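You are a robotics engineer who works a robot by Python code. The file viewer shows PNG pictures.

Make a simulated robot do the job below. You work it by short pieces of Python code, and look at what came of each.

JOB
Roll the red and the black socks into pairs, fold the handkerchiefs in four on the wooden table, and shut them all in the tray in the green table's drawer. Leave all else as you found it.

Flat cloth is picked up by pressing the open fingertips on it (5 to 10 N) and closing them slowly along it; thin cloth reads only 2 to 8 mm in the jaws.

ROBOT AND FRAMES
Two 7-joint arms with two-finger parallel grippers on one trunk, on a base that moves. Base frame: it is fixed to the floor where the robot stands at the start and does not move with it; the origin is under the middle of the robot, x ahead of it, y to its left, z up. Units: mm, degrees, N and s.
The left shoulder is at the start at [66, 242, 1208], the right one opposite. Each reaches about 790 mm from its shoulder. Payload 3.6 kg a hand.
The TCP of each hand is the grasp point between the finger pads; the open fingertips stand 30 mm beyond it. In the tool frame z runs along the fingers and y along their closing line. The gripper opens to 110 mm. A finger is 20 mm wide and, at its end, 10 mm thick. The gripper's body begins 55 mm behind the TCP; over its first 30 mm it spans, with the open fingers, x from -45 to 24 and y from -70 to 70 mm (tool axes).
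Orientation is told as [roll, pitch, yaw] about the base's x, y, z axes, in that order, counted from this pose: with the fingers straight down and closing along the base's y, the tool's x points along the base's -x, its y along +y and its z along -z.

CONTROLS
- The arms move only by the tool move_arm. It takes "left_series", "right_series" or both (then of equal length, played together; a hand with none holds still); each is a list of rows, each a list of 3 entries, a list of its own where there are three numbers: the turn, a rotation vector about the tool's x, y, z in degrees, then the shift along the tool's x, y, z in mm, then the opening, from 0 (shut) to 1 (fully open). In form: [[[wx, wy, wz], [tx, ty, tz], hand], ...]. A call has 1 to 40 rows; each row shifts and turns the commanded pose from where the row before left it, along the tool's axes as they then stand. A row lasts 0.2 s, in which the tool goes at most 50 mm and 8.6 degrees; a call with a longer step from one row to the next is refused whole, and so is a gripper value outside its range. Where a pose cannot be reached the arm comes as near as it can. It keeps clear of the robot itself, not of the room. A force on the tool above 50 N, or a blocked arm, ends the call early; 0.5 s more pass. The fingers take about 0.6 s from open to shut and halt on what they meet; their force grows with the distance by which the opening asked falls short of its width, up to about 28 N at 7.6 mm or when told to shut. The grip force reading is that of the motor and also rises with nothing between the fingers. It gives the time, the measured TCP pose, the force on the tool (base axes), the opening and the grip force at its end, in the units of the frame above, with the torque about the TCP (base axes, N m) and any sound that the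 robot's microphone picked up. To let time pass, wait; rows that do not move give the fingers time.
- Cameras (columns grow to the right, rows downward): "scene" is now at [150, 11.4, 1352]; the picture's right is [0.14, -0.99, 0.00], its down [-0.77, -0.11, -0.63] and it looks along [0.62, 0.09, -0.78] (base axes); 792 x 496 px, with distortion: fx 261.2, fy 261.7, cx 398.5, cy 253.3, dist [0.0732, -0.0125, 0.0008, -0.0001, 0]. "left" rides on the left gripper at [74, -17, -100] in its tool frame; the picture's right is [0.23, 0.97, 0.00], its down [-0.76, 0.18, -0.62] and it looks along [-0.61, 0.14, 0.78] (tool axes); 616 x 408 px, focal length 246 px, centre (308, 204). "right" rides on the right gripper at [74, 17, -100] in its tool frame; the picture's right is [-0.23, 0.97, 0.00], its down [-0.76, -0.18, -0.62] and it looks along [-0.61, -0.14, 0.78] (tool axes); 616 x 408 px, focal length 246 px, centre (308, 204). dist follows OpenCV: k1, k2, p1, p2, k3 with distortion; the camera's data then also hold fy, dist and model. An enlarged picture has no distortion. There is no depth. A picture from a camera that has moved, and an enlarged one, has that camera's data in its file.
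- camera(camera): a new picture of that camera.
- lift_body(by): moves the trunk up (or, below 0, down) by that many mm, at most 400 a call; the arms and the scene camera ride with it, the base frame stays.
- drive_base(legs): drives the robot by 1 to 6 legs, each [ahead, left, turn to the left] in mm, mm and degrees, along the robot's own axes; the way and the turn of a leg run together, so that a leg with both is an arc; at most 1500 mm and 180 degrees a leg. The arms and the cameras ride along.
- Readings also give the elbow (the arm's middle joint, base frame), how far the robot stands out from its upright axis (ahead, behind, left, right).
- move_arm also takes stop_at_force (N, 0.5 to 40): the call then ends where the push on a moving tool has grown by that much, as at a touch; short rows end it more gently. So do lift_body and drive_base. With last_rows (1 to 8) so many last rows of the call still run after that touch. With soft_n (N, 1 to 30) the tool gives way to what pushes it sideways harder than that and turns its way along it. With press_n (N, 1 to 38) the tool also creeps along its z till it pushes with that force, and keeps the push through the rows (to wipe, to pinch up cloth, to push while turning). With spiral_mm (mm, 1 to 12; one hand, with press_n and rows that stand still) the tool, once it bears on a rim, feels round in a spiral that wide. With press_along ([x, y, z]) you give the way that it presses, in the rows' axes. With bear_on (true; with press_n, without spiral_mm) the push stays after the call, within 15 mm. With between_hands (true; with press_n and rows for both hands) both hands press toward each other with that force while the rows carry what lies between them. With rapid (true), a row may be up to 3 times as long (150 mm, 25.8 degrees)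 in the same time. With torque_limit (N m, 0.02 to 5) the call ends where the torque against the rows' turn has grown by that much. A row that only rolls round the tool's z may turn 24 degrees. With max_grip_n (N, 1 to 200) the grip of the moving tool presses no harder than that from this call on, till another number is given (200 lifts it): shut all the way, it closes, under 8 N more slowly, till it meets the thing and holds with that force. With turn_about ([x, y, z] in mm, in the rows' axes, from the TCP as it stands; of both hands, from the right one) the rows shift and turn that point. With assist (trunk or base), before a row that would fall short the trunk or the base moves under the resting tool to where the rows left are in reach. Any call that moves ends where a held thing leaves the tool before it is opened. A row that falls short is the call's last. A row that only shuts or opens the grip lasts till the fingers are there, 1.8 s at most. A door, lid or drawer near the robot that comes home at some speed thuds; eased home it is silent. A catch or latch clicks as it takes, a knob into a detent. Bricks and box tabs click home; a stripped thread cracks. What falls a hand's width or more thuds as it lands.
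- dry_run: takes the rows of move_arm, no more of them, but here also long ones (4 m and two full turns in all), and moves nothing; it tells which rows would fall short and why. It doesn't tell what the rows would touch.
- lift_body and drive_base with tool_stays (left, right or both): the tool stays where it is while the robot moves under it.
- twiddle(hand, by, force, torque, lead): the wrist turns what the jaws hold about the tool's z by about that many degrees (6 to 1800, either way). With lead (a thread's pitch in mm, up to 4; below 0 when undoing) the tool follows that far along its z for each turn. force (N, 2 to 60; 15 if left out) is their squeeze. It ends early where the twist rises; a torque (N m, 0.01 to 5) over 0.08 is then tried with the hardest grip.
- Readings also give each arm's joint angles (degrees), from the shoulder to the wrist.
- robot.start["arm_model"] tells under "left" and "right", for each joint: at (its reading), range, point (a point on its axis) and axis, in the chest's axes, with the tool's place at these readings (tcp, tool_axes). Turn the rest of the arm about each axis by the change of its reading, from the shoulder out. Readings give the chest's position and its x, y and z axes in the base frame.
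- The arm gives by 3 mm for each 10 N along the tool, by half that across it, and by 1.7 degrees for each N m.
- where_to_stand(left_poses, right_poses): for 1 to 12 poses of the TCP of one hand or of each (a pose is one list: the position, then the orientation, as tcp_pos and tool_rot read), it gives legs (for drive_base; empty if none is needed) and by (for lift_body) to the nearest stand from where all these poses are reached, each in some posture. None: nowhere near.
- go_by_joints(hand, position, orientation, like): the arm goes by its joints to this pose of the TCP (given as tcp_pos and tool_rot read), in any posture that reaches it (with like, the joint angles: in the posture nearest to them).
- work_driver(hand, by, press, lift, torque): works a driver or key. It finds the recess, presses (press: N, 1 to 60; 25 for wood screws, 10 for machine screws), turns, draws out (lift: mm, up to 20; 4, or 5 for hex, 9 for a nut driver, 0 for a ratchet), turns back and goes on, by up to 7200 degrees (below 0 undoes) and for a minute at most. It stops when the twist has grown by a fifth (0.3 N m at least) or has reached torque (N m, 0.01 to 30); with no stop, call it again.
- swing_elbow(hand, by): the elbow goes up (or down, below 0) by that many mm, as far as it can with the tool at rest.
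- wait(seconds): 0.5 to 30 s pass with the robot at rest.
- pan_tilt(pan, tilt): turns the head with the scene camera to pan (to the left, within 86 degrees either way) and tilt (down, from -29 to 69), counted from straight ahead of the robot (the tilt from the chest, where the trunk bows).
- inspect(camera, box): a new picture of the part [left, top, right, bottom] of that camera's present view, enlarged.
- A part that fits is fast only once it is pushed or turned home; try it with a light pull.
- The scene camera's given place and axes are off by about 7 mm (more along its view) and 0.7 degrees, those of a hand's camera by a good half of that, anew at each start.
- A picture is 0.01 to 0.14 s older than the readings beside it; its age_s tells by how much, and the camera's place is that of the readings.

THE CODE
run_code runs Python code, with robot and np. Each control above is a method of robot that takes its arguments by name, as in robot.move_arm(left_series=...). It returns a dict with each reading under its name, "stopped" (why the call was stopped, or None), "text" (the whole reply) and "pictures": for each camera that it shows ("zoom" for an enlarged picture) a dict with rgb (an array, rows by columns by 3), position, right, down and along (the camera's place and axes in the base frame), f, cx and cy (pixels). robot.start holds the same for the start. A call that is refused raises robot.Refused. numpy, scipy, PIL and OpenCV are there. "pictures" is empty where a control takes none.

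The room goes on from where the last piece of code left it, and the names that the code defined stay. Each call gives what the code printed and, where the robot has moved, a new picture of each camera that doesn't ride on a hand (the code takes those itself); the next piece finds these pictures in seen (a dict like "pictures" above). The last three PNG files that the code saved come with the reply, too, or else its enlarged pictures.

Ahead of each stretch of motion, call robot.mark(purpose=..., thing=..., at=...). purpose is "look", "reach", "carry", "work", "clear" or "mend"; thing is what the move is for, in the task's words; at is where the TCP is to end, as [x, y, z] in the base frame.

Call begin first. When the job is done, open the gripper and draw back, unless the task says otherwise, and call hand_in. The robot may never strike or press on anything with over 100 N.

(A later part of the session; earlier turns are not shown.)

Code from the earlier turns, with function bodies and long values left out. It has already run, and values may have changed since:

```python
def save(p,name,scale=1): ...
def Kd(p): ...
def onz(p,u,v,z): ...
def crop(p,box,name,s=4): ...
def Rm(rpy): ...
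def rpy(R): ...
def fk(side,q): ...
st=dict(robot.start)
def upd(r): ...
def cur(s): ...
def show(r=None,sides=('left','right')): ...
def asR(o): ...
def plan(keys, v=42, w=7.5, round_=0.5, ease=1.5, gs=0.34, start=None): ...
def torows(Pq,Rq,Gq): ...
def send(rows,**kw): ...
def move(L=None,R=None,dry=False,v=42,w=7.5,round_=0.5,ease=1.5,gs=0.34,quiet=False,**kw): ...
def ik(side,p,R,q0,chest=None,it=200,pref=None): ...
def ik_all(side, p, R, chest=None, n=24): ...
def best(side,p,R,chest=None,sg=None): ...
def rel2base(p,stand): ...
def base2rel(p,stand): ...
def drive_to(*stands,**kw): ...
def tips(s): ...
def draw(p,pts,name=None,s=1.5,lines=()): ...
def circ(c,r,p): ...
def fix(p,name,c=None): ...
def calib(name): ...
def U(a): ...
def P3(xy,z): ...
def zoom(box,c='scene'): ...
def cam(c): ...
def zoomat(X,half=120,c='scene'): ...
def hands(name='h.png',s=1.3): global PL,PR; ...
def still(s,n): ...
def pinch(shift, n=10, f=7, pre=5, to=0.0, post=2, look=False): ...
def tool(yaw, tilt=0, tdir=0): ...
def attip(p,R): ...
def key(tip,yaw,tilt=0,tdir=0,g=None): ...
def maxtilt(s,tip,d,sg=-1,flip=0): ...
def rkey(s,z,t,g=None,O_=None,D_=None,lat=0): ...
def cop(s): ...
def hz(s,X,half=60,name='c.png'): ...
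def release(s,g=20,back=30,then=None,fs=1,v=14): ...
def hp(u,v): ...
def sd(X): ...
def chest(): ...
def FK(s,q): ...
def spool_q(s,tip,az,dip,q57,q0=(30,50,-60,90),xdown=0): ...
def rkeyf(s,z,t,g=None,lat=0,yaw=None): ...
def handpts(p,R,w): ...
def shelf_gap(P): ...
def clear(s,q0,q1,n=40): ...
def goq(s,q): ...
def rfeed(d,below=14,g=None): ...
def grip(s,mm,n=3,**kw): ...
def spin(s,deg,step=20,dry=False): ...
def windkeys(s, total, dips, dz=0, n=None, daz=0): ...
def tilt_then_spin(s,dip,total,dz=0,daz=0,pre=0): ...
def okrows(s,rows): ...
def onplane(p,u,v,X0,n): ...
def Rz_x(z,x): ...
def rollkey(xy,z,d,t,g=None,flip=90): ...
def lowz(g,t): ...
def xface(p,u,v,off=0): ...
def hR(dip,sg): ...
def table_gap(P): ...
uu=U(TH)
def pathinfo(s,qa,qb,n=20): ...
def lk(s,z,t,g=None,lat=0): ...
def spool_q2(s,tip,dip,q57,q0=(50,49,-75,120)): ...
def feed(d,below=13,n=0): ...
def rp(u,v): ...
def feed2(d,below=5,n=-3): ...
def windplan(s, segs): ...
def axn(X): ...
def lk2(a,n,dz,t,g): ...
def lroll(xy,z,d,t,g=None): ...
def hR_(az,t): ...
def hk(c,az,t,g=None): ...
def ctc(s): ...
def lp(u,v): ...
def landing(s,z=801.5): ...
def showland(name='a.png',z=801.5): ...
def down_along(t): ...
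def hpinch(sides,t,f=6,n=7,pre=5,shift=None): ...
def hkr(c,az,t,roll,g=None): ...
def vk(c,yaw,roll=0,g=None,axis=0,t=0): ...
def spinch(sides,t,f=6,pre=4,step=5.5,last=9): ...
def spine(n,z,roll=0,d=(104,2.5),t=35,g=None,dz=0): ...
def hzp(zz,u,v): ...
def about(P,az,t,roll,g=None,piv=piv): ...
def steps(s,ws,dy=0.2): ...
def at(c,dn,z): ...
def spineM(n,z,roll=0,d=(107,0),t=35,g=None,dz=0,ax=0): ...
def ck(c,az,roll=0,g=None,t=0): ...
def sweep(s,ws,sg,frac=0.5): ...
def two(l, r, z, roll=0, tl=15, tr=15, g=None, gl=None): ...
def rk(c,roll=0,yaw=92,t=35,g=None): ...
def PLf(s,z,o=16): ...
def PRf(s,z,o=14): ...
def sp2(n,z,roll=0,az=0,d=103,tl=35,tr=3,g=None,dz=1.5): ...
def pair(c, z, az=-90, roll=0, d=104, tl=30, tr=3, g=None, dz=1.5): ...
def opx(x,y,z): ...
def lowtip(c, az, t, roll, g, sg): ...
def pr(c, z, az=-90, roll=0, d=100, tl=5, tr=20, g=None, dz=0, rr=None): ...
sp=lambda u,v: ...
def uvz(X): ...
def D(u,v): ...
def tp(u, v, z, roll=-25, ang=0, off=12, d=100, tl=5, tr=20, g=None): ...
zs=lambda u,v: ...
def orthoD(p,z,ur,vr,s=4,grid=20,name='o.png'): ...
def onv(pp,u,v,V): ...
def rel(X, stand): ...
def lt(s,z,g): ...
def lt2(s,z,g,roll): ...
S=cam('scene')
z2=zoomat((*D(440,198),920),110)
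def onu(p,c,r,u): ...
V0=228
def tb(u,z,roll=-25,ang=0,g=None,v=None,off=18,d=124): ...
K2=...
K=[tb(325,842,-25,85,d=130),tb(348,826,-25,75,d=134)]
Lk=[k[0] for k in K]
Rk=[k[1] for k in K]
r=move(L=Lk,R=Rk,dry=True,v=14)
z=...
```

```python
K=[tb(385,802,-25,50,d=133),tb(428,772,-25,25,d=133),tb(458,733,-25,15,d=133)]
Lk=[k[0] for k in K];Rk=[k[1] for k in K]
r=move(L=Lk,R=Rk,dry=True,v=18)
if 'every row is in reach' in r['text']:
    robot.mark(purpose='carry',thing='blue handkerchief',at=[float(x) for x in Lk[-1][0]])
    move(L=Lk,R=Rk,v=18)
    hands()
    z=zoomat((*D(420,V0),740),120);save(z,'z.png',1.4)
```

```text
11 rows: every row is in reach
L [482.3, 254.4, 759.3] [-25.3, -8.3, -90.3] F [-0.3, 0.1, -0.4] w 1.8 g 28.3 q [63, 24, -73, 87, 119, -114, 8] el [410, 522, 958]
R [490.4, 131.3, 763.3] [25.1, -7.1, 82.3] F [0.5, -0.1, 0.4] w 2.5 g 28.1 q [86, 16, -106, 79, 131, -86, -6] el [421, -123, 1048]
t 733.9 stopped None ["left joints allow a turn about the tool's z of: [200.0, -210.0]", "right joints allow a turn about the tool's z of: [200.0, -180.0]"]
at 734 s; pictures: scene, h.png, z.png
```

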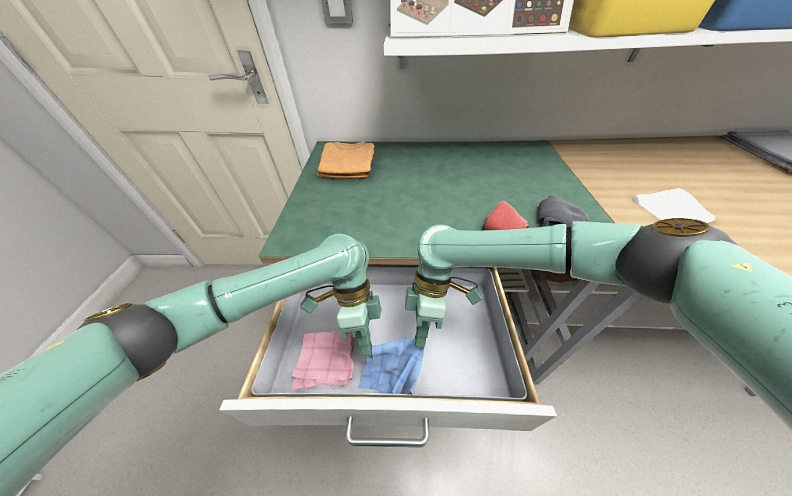

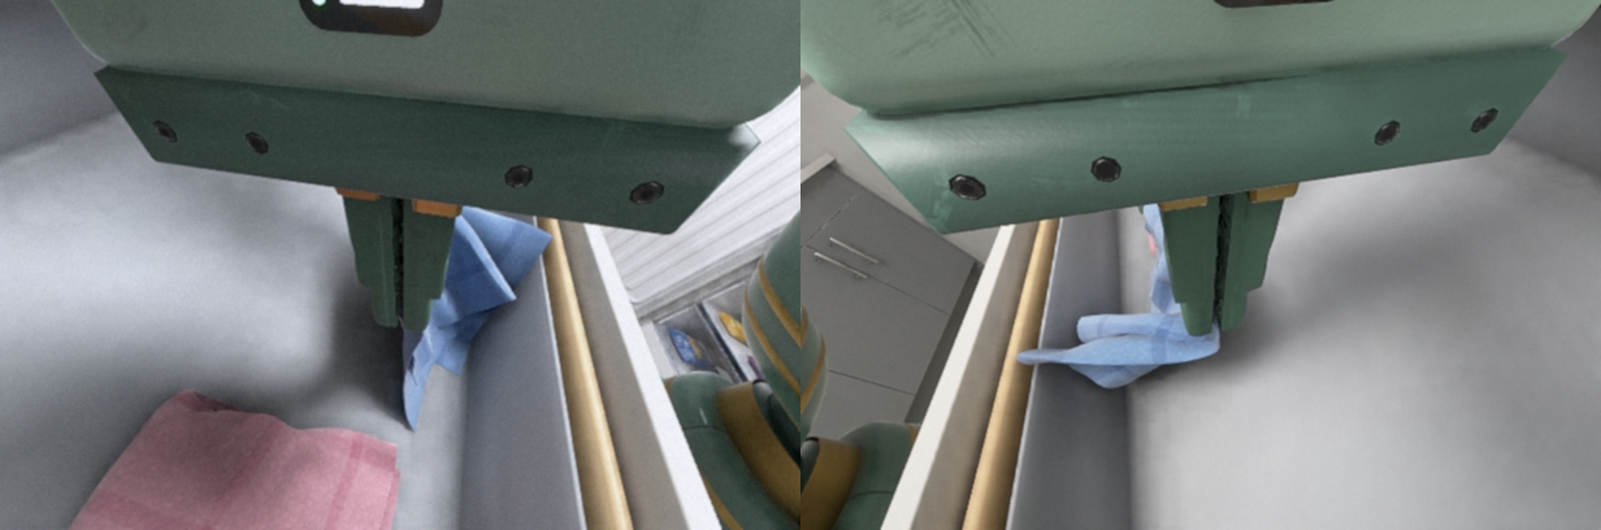

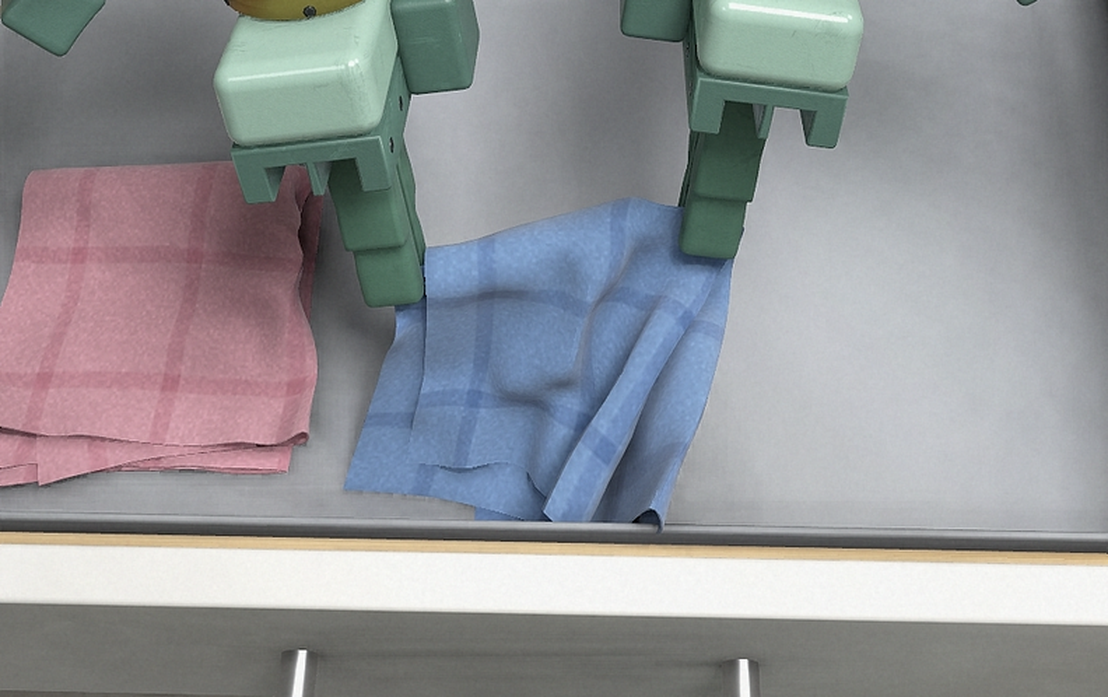

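```python
K=[tb(484,702,-25,5,d=133),tb(500,689,-25,0,d=133)]
Lk=[k[0] for k in K];Rk=[k[1] for k in K]
r=move(L=Lk,R=Rk,dry=True,v=14)
if 'every row is in reach' in r['text']:
    robot.mark(purpose='carry',thing='blue handkerchief',at=[float(x) for x in Lk[-1][0]])
    move(L=Lk,R=Rk,v=14)
    hands()
    z=zoomat((*D(450,V0),680),110);save(z,'z.png',1.4)
```

```text
7 rows: every row is in reach
L [525.4, 249.9, 717.0] [-25.2, -8.1, -90.7] F [-0.2, 0.2, -0.6] w 1.8 g 28.2 q [62, 16, -71, 67, 114, -112, -6] el [413, 480, 948]
R [533.9, 128.7, 717.0] [25.2, -7.5, 82.4] F [0.8, 0.1, 0.2] w 2.5 g 28.1 q [80, 8, -103, 56, 132, -90, -18] el [417, -79, 1014]
t 736.2 stopped None ["left joints allow a turn about the tool's z of: [170.0, -210.0]", "right joints allow a turn about the tool's z of: [200.0, -160.0]"]
at 736 s; pictures: scene, h.png, z.png
```

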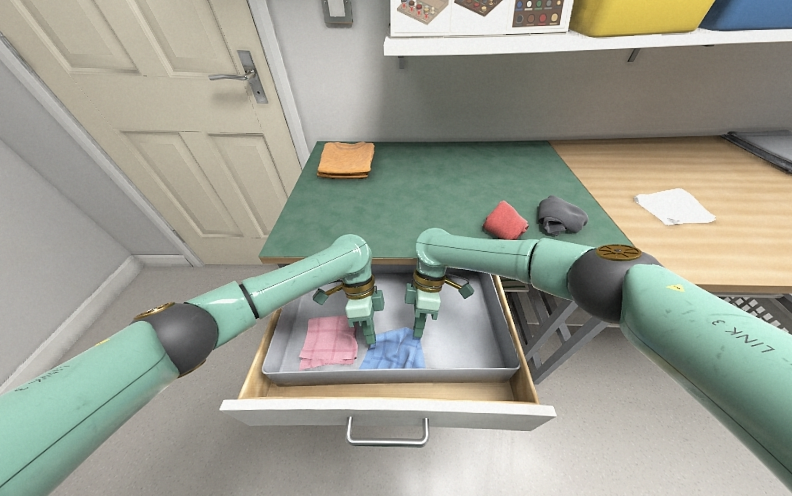

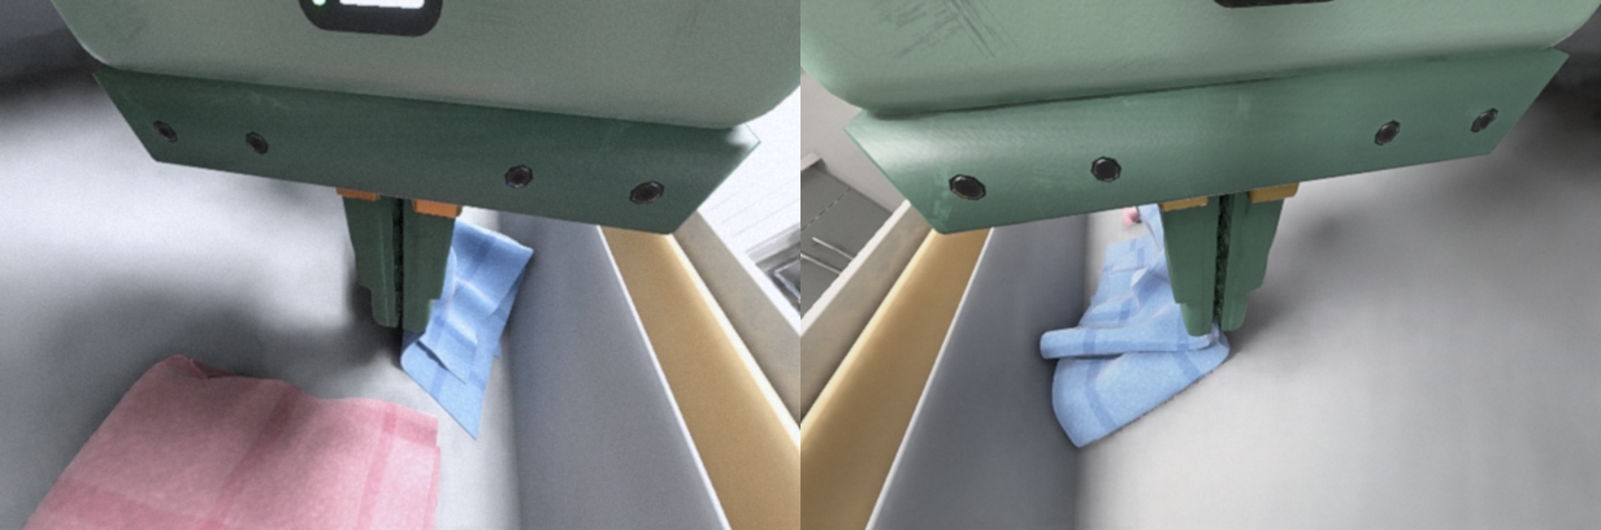

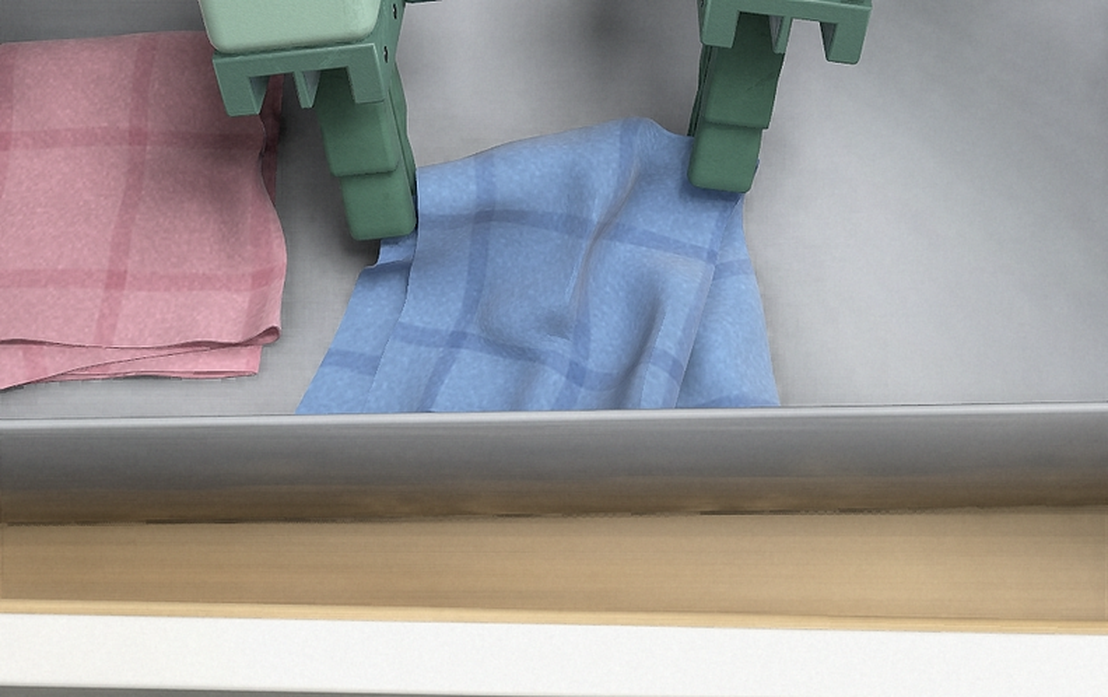

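```python
S=cam('scene')
z=zoomat((*D(450,235),700),260);save(z,'z.png',1.6)
orthoD(z,742,(280,760),(-60,540),s=2,grid=50,name='o.png')
print(st.keys())
print({k:v for k,v in st.items() if 'sound' in k.lower() or 'heard' in k.lower()})
print(st['text'][:1500] if 'text' in st else '')
```

```text
dict_keys(['stopped', 'text', 'clock', 'left_tcp_pos', 'left_tool_rot', 'left_contact_force', 'left_torque', 'left_width', 'left_grasp_force', 'left_joint angles', 'left_elbow', 'right_tcp_pos', 'right_tool_rot', 'right_contact_force', 'right_torque', 'right_width', 'right_grasp_force', 'right_joint angles', 'right_elbow', 'trunk travel left (down, up)', 'robot x, y, heading', 'stands out', 'chest position', 'chest axes', 'head pan, tilt', 'pictures', 'arm_model', 'taken', "left joints allow a turn about the tool's z of", "right joints allow a turn about the tool's z of", 'left_mean force', 'right_mean force', 'left hand out of reach, approached as far as the arm can', 'stopped in row 7 (left hand)', 'stopped in row 5 (right hand)', 'right hand out of reach, approached as far as the arm can', 'right_still pressing with'])
{}
clock: 736.2
left_tcp_pos: [525.4, 249.9, 717.0]
left_tool_rot: [-25.2, -8.1, -90.7]
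left_contact_force: [-0.2, 0.2, -0.6]
left_torque: [-0.02, 0.0, 0.0]
left_width: 1.8
left_grasp_force: 28.2
left_joint angles: [62.1, 15.9, -70.8, 67.2, 113.8, -112.0, -5.5]
left_elbow: [413.1, 480.1, 948.2]
right_tcp_pos: [533.9, 128.7, 717.0]
right_tool_rot: [25.2, -7.5, 82.4]
right_contact_force: [0.8, 0.1, 0.2]
right_torque: [-0.02, 0.09, 0.03]
right_width: 2.5
right_grasp_force: 28.1
right_joint angles: [79.6, 8.0, -103.3, 55.8, 132.5, -89.9, -18.0]
right_elbow: [416.9, -79.1, 1014.1]
left joints allow a turn about the tool's z of: [170.0, -210.0]
right joints allow a turn about the tool's z of: [200.0, -160.0]
trunk travel left (down, up): [-253.0, 511.0]
robot x, y, heading: [56.1, 205.2, -4.4]
stands out: [620.0, 290.0, 380.0, 330.0]
chest position: [128.7, 199.8, 1138.6]
chest axes: [[0.9784, -0.0702, -0.1947], [0.0715, 0.9974, -0.0001], [0.1942, -0.0139, 0.9809]]
head pan, tilt: [-0.1, 46.9]
at 736 s; pictures: z.png, o.png
```

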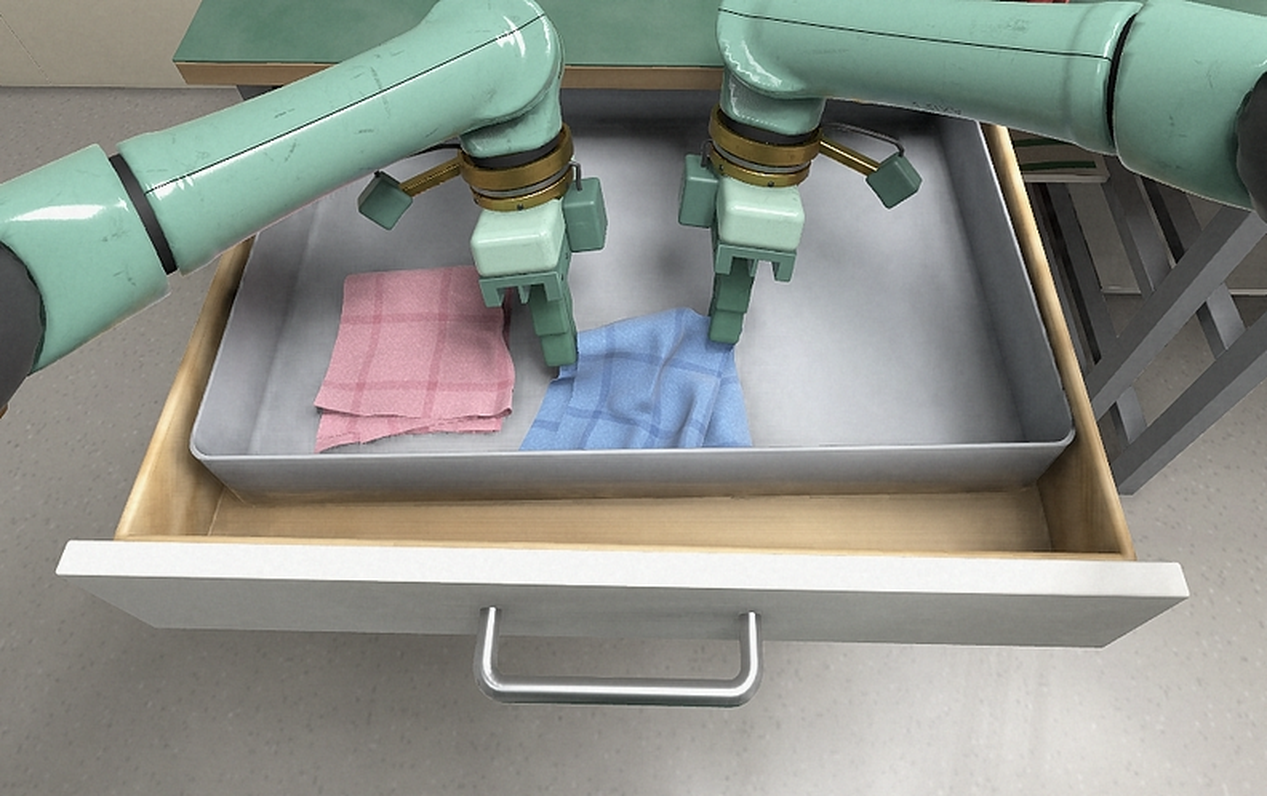

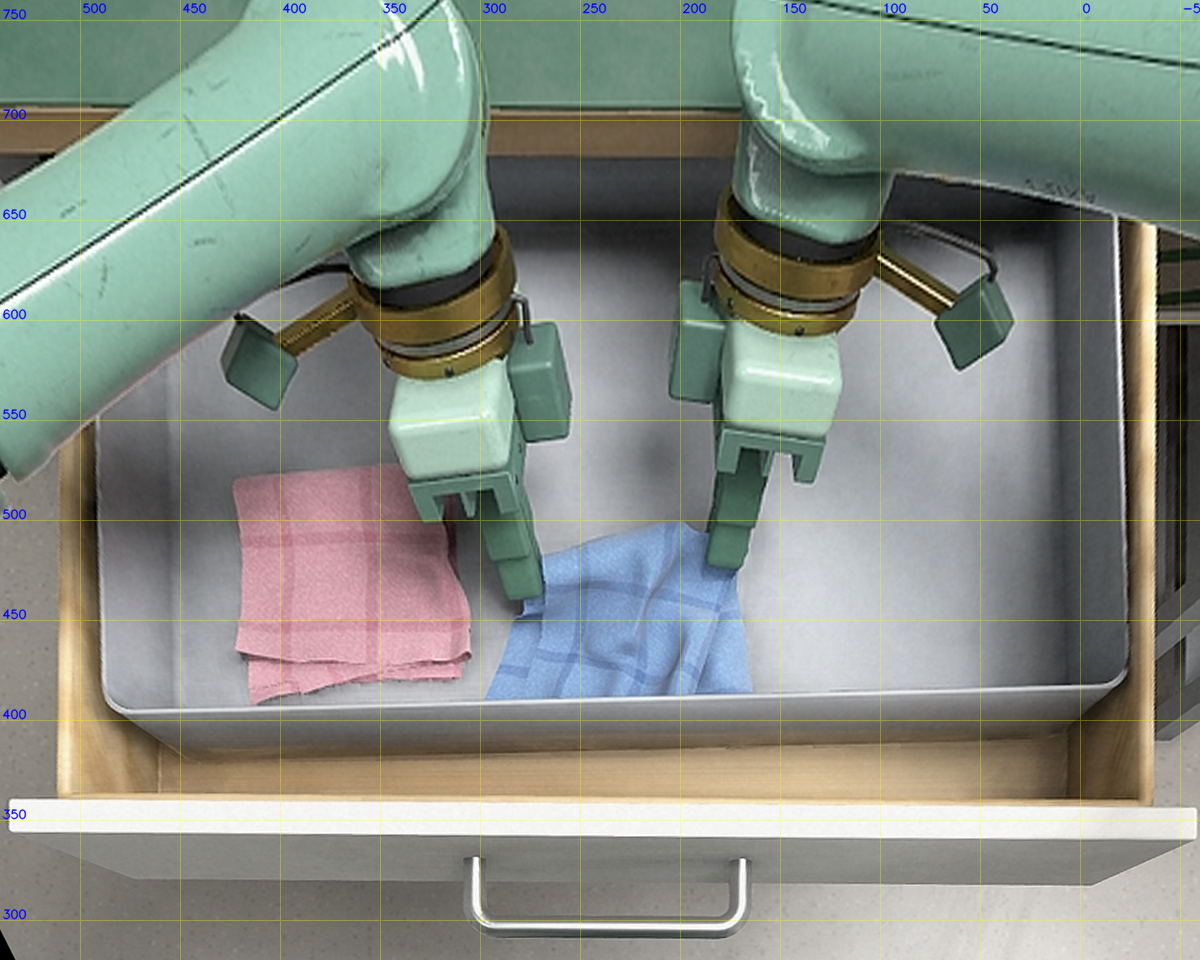

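```python
zr=hz('right',(*D(425,180),680),60,'a.png')
zl=hz('left',(*D(425,230),675),75,'b.png')
```

```text
at 736 s; pictures: a.png, b.png
```

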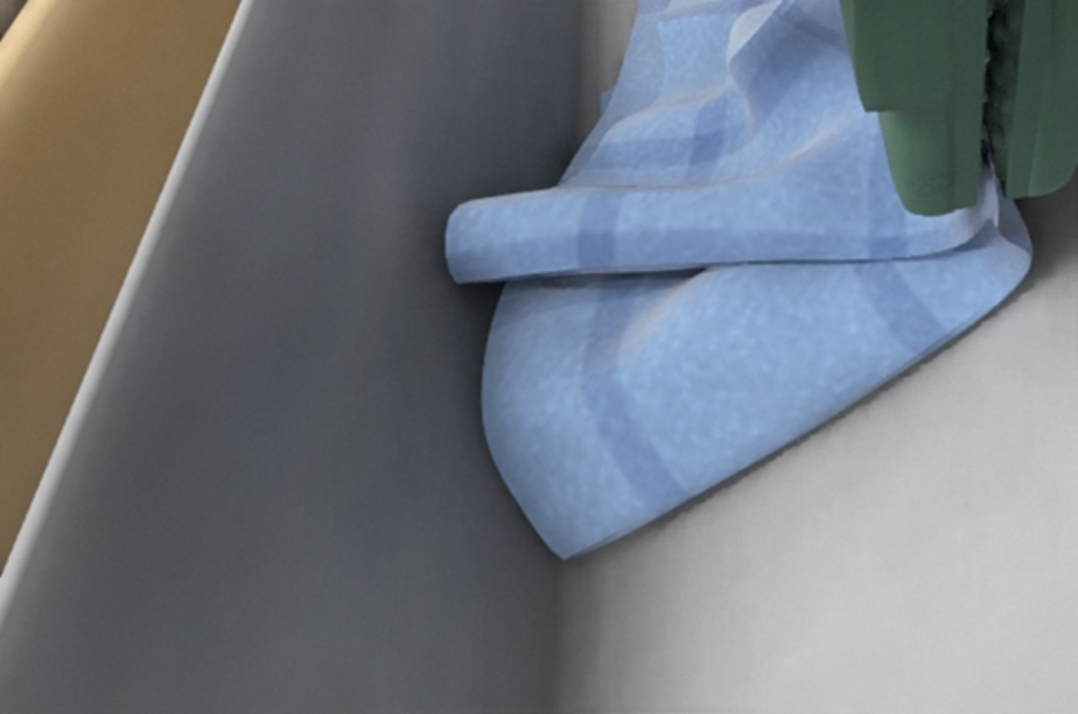

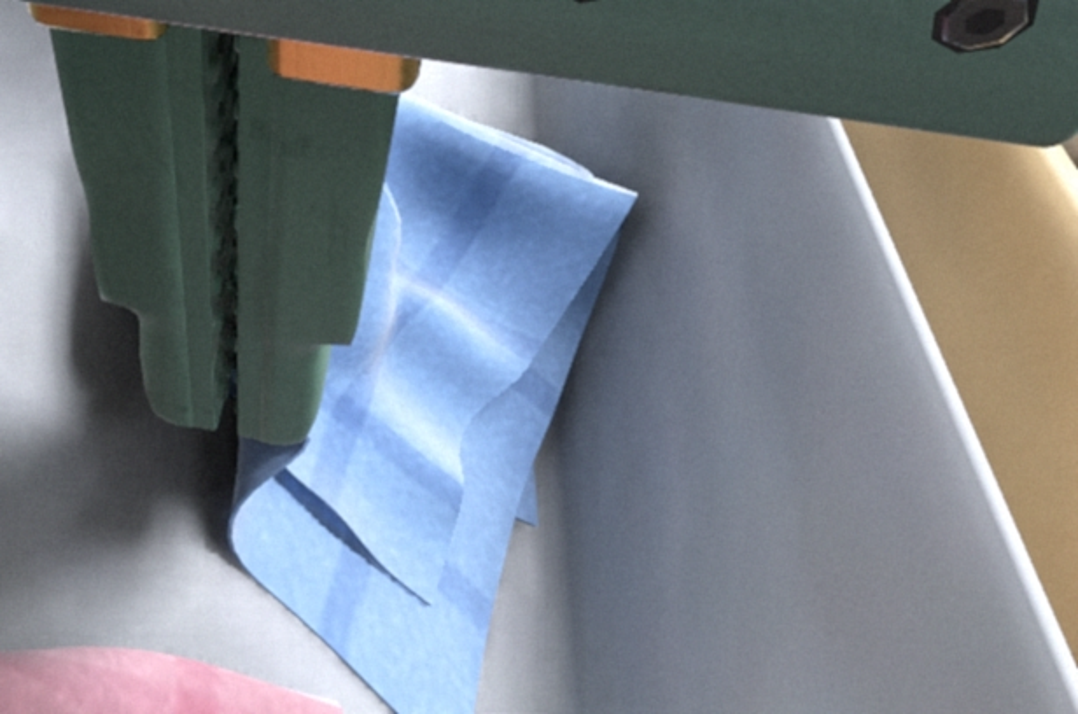

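```python
K=[tb(522,686,-16,0,d=133),tb(545,680,-7,0,d=133),tb(548,674,-6,0,d=133)]
for k in K:
    for h in k:
        P=handpts(h[0],h[1],10);Q=np.array([uvz(p) for p in P]);m=Q[:,2]>760;W=uvz(h[0]-190*h[1][:,2])
        print('umax',Q[:,0].max().round(),'umax(z760-810)',Q[(Q[:,2]>755)&(Q[:,2]<815),0].max().round(),'wrist',W)
Lk=[k[0] for k in K];Rk=[k[1] for k in K]
r=move(L=Lk,R=Rk,dry=True,v=14)
```

```text
umax 620.0 umax(z760-810) 620.0 wrist [573.3 319.  896.4]
umax 638.0 umax(z760-810) 638.0 wrist [591.4 140.8 896.8]
umax 624.0 umax(z760-810) 624.0 wrist [562.7 319.  897.2]
umax 642.0 umax(z760-810) 642.0 wrist [580.7 140.8 897.6]
umax 625.0 umax(z760-810) 625.0 wrist [561.9 319.  891.7]
umax 643.0 umax(z760-810) 643.0 wrist [579.9 140.8 892. ]
5 rows: every row is in reach
at 736 s; pictures: scene
```

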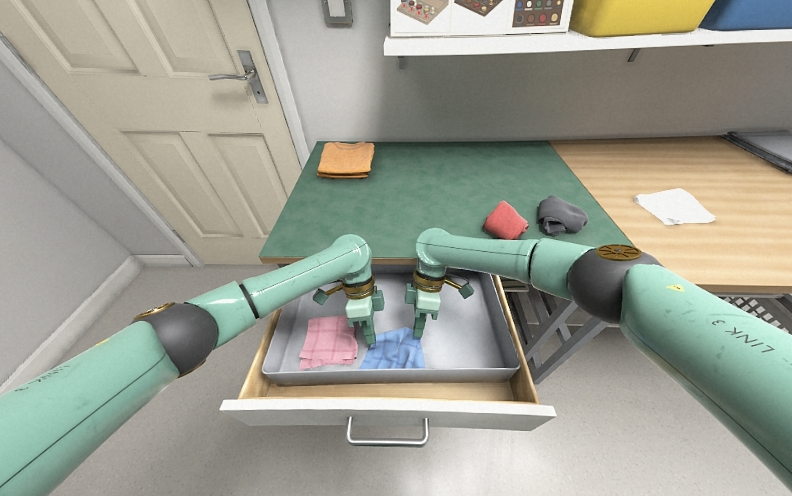

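```python
K=[tb(521,685,-16,0,d=133,off=14),tb(544,679,-8,0,d=133,off=10)]
Lk=[k[0] for k in K];Rk=[k[1] for k in K]
r=move(L=Lk,R=Rk,dry=True,v=12,w=4)
if 'every row is in reach' in r['text']:
    robot.mark(purpose='carry',thing='blue handkerchief',at=[float(x) for x in Lk[-1][0]])
    move(L=Lk,R=Rk,v=12,w=4,stop_at_force=8)
    hands()
    z=zoomat((*D(490,V0),680),110);save(z,'z.png',1.4)
```

```text
6 rows: every row is in reach
L [563.0, 248.2, 710.2] [-8.2, -8.8, -93.1] F [-0.4, -0.1, -0.3] w 1.8 g 27.8 q [60, 18, -69, 74, 94, -100, -10] el [406, 493, 943]
R [564.3, 124.9, 709.6] [8.3, -8.0, 84.6] F [0.6, -0.1, 0.4] w 2.5 g 28.4 q [82, 12, -107, 66, 113, -72, -16] el [419, -98, 1028]
t 738.4 stopped None ["left joints allow a turn about the tool's z of: [160.0, -180.0]", "right joints allow a turn about the tool's z of: [210.0, -160.0]"]
at 738 s; pictures: scene, h.png, z.png
```

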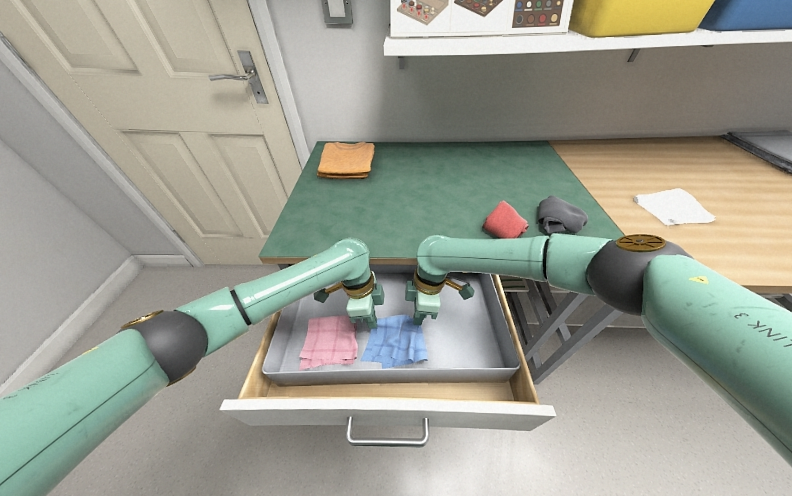

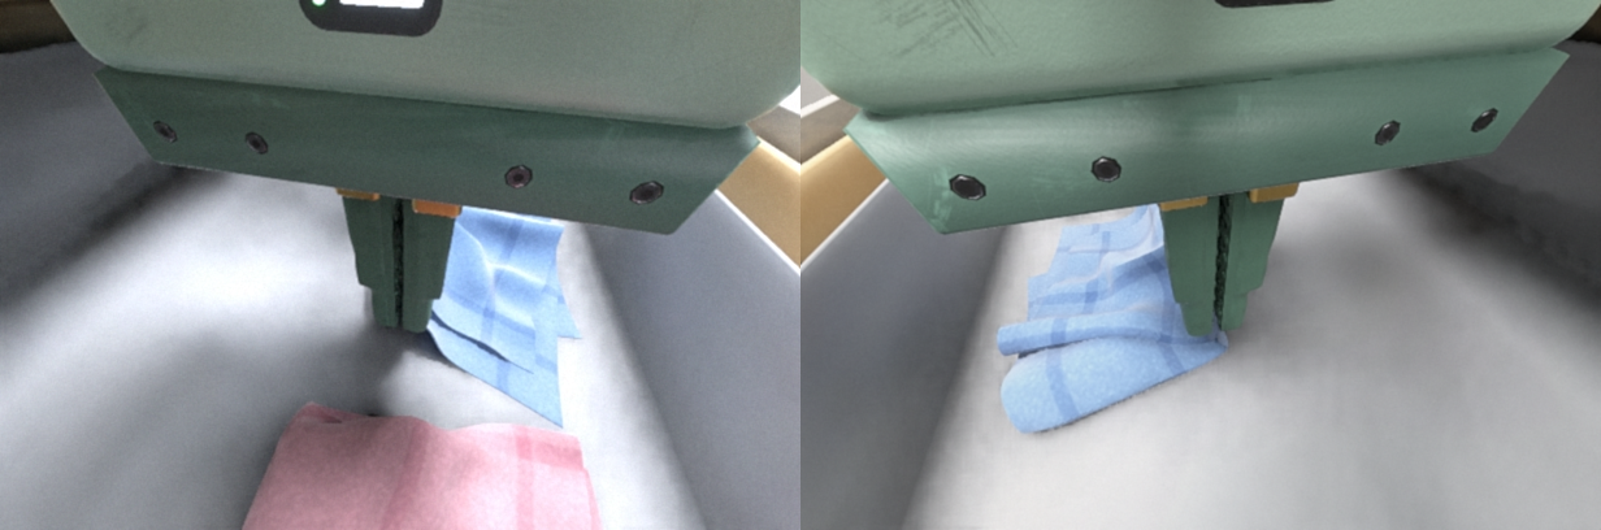

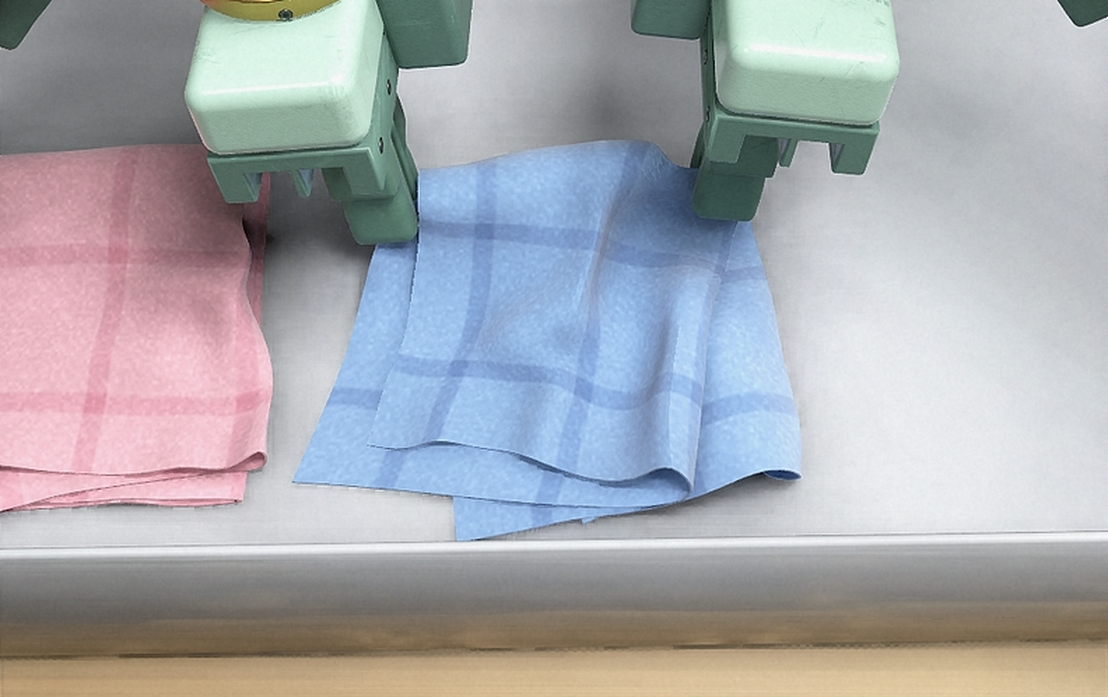

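```python
z=zoomat((*D(445,230),665),55);save(z,'z.png',1.6)
zl=hz('left',(*D(440,255),665),45,'b.png')
zr=hz('right',(*D(445,200),665),50,'a.png')
```

```text
at 738 s; pictures: z.png, b.png, a.png
```

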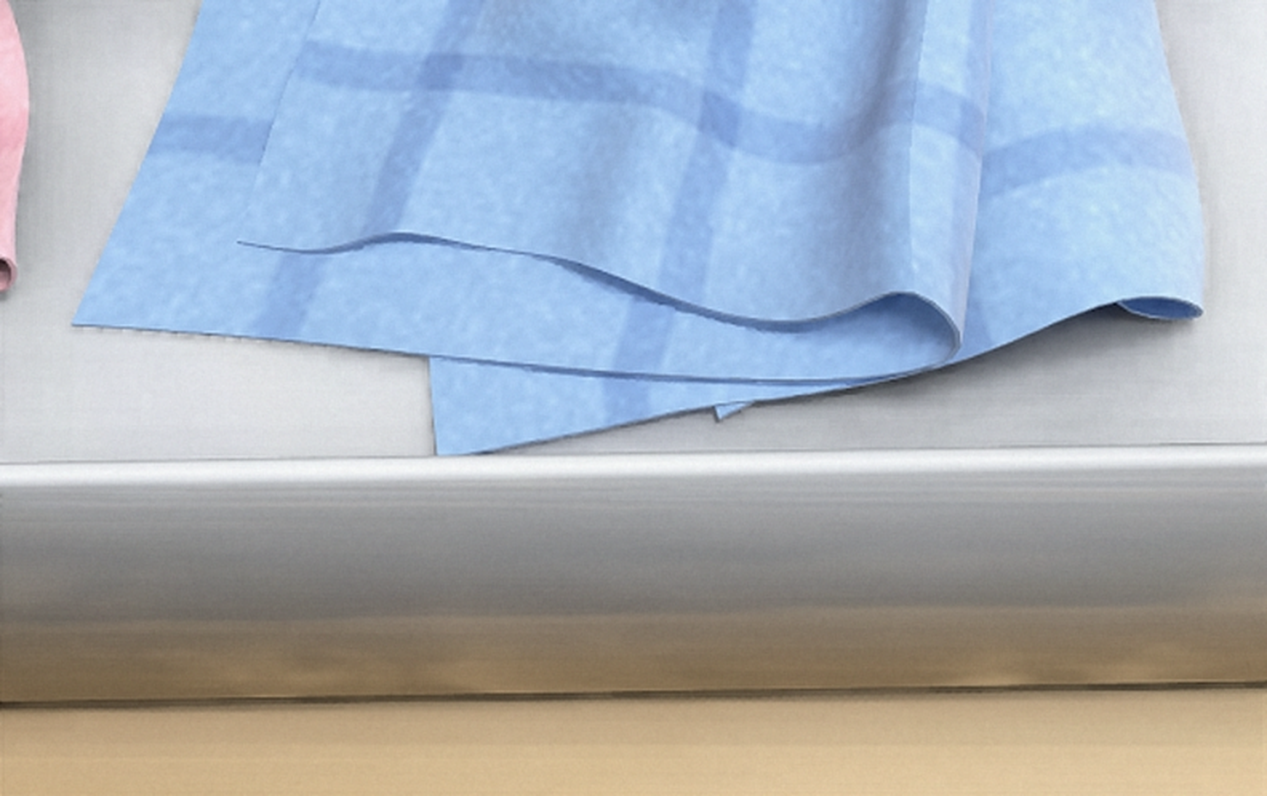

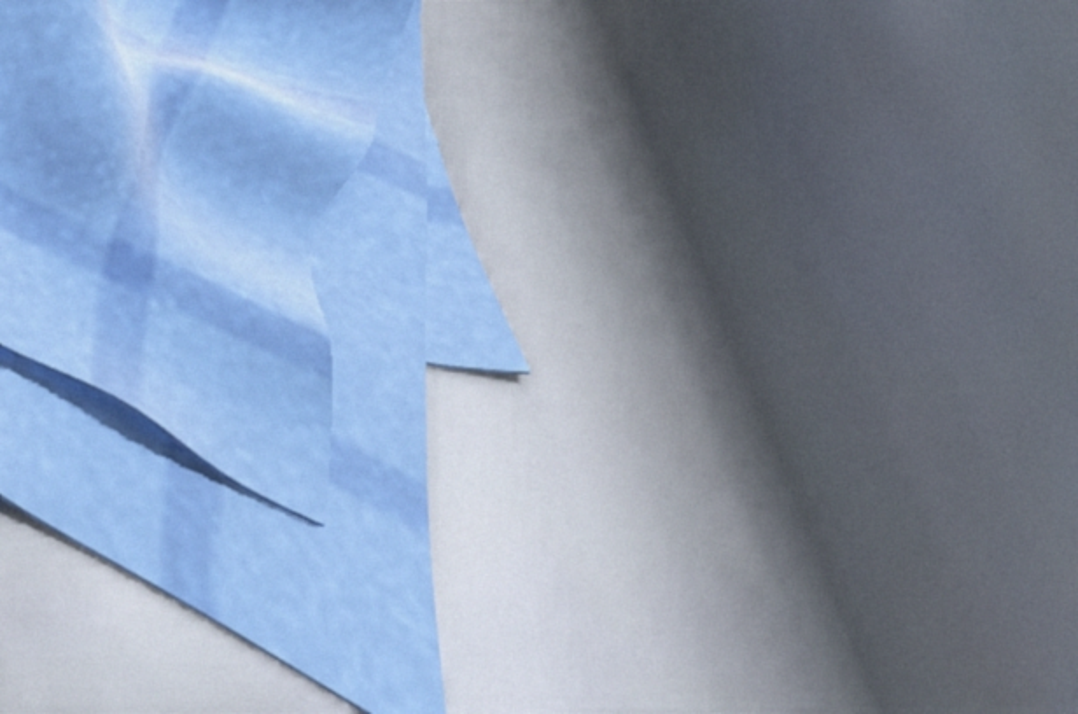

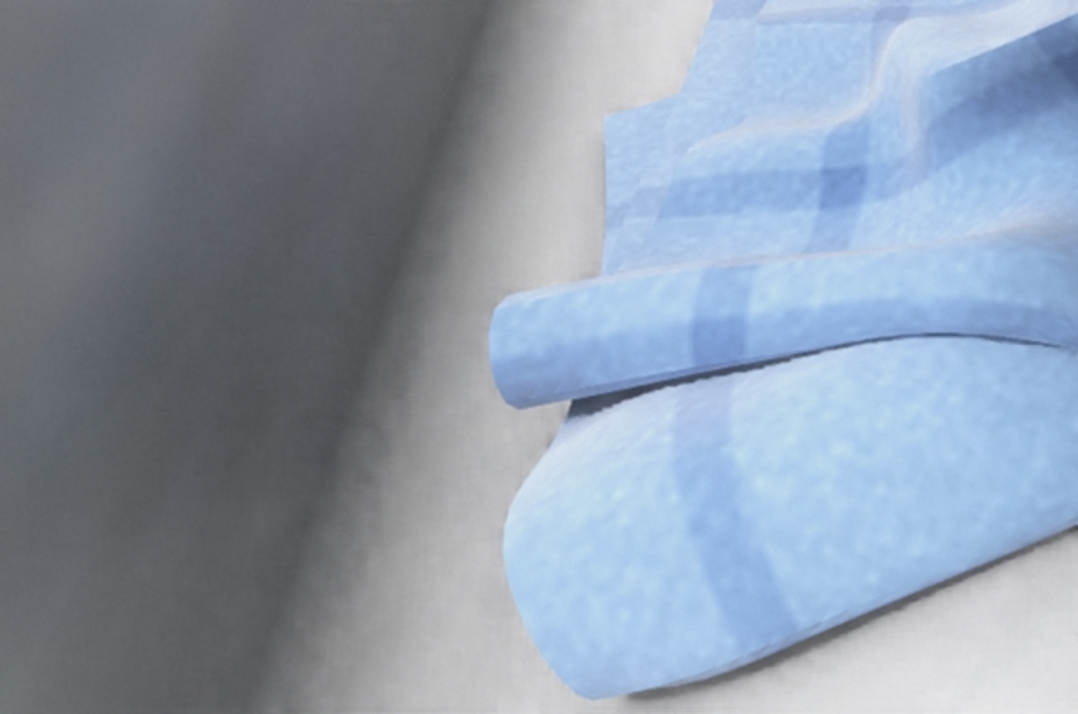

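```python
def tb(u,z,roll=-25,ang=0,g=None,v=None,off=14,d=132): return tp(u,V0 if v is None else v,z,roll,ang,off=off,d=d,tl=9,tr=8,g=g)
KA=[tb(528,720,-8,45,off=12),tb(510,790,-3,80),tb(525,870,0,90),tb(620,945,10,90),tb(750,950,22,90)]
KB=[tb(752,915,24,95),tb(718,880,24,115),tb(672,845,24,145)]
KC=[tb(630,815,24,165),tb(590,775,22,190),tb(555,727,20,195),tb(518,698,17,185),tb(485,683,11,180),tb(476,674,8,180)]
for k in KA+KB+KC:
    o=[]
    for h in k:
        P=handpts(h[0],h[1],10);o.append(round(float(table_gap(P).min())))
    print(o,end=' ')
print()
r=move(L=[k[0] for k in KA+KB],R=[k[1] for k in KA+KB],dry=True,v=32)
r=move(L=[k[0] for k in KA+KB+KC],R=[k[1] for k in KA+KB+KC],dry=True,v=32)
```

```text
[49, 40] [95, 100] [131, 137] [141, 155] [136, 150] [100, 114] [66, 78] [33, 41] [20, 28] [45, 56] [64, 72] [88, 99] [111, 122] [115, 126] 
21 rows: every row is in reach
29 rows: every row is in reach
at 738 s; pictures: scene
```

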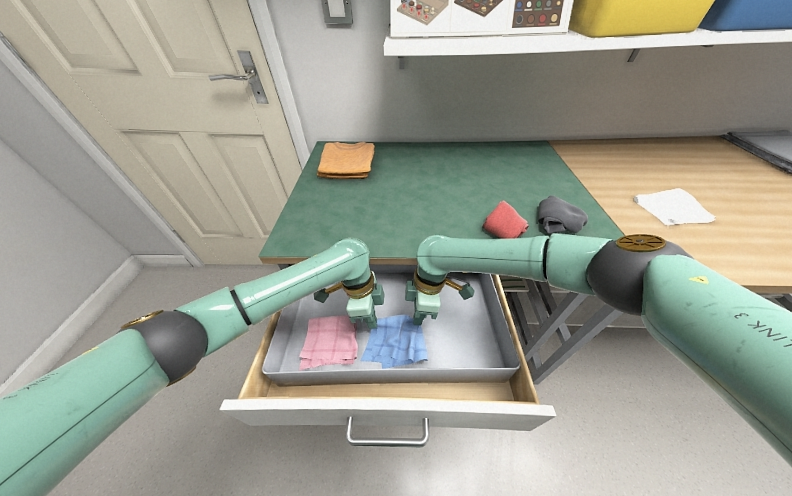

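```python
robot.mark(purpose='mend',thing='blue handkerchief',at=[float(x) for x in KA[-1][0][0]])
move(L=[k[0] for k in KA],R=[k[1] for k in KA],v=[20,26,32,34,30])
hands()
z=zoomat((*D(750,V0),880),110);save(z,'z.png',1.4)
```

```text
L [757.6, 232.8, 972.2] [22.3, -8.3, -97.8] F [-0.2, -0.1, -0.6] w 1.8 g 27.5 q [87, 10, -58, 59, 86, -101, -21] el [472, 447, 1077]
R [748.4, 112.9, 986.1] [-22.1, -7.1, 88.9] F [0.2, 0.2, 0.2] w 2.2 g 27.7 q [107, 7, -97, 53, 111, -80, -21] el [440, -76, 1165]
t 742.2 stopped None ["left joints allow a turn about the tool's z of: [150.0, -190.0]", "right joints allow a turn about the tool's z of: [210.0, -150.0]"]
at 743 s; pictures: scene, h.png, z.png
```

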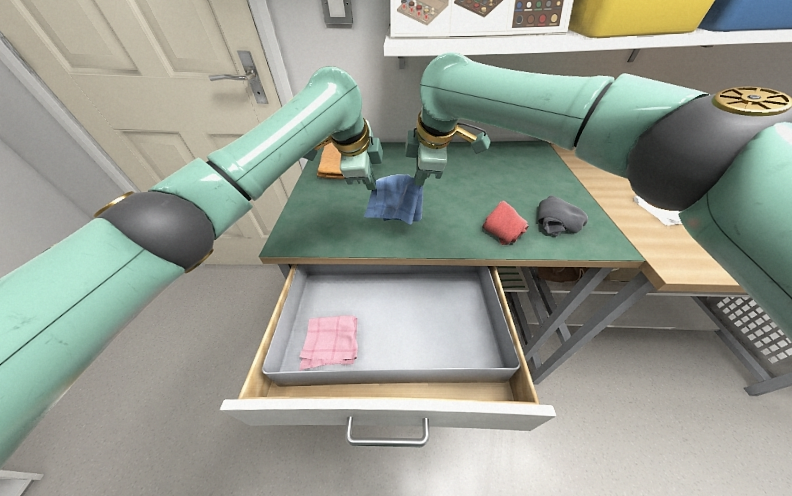

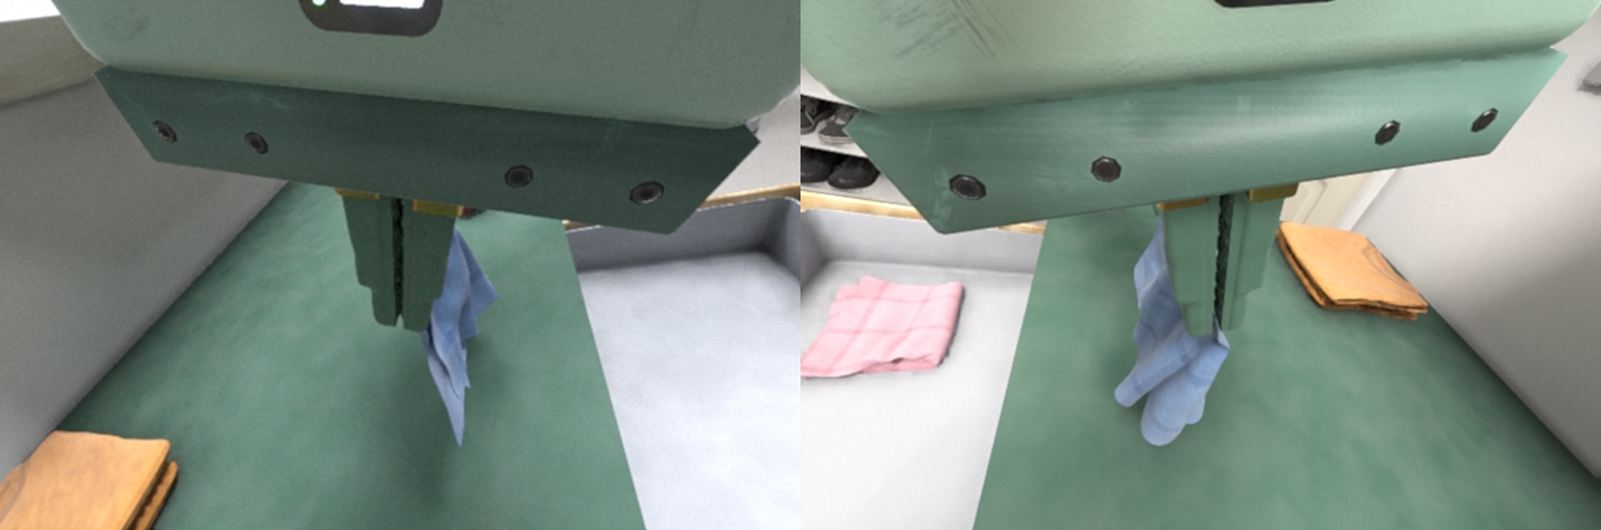

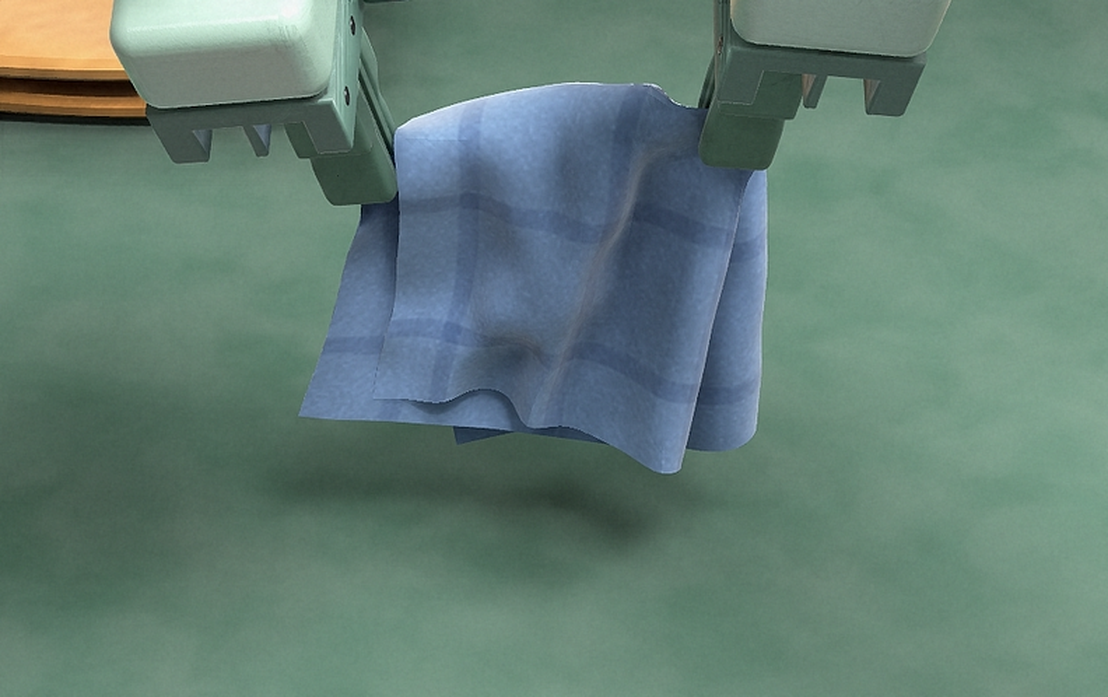

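```python
KB=[tb(742,922,24,95),tb(705,885,24,115),tb(660,848,24,145),tb(628,822,24,165)]
robot.mark(purpose='mend',thing='blue handkerchief',at=[float(x) for x in KB[-1][0][0]])
move(L=[k[0] for k in KB],R=[k[1] for k in KB],v=20)
hands()
z=zoomat((*D(680,V0),810),100);save(z,'z.png',1.4)
```

```text
L [642.5, 240.9, 848.2] [24.2, -8.3, -97.6] F [0.0, -0.2, -0.7] w 1.8 g 28.2 q [68, 24, -65, 95, 73, -97, -2] el [424, 525, 982]
R [620.2, 122.3, 851.5] [-24.3, -7.8, 89.2] F [0.5, 0.0, 0.6] w 2.2 g 28.0 q [102, 20, -111, 95, 82, -66, 13] el [426, -145, 1129]
t 745.7 stopped None ["left joints allow a turn about the tool's z of: [170.0, -210.0]", "right joints allow a turn about the tool's z of: [160.0, -190.0]"]
at 746 s; pictures: scene, h.png, z.png
```

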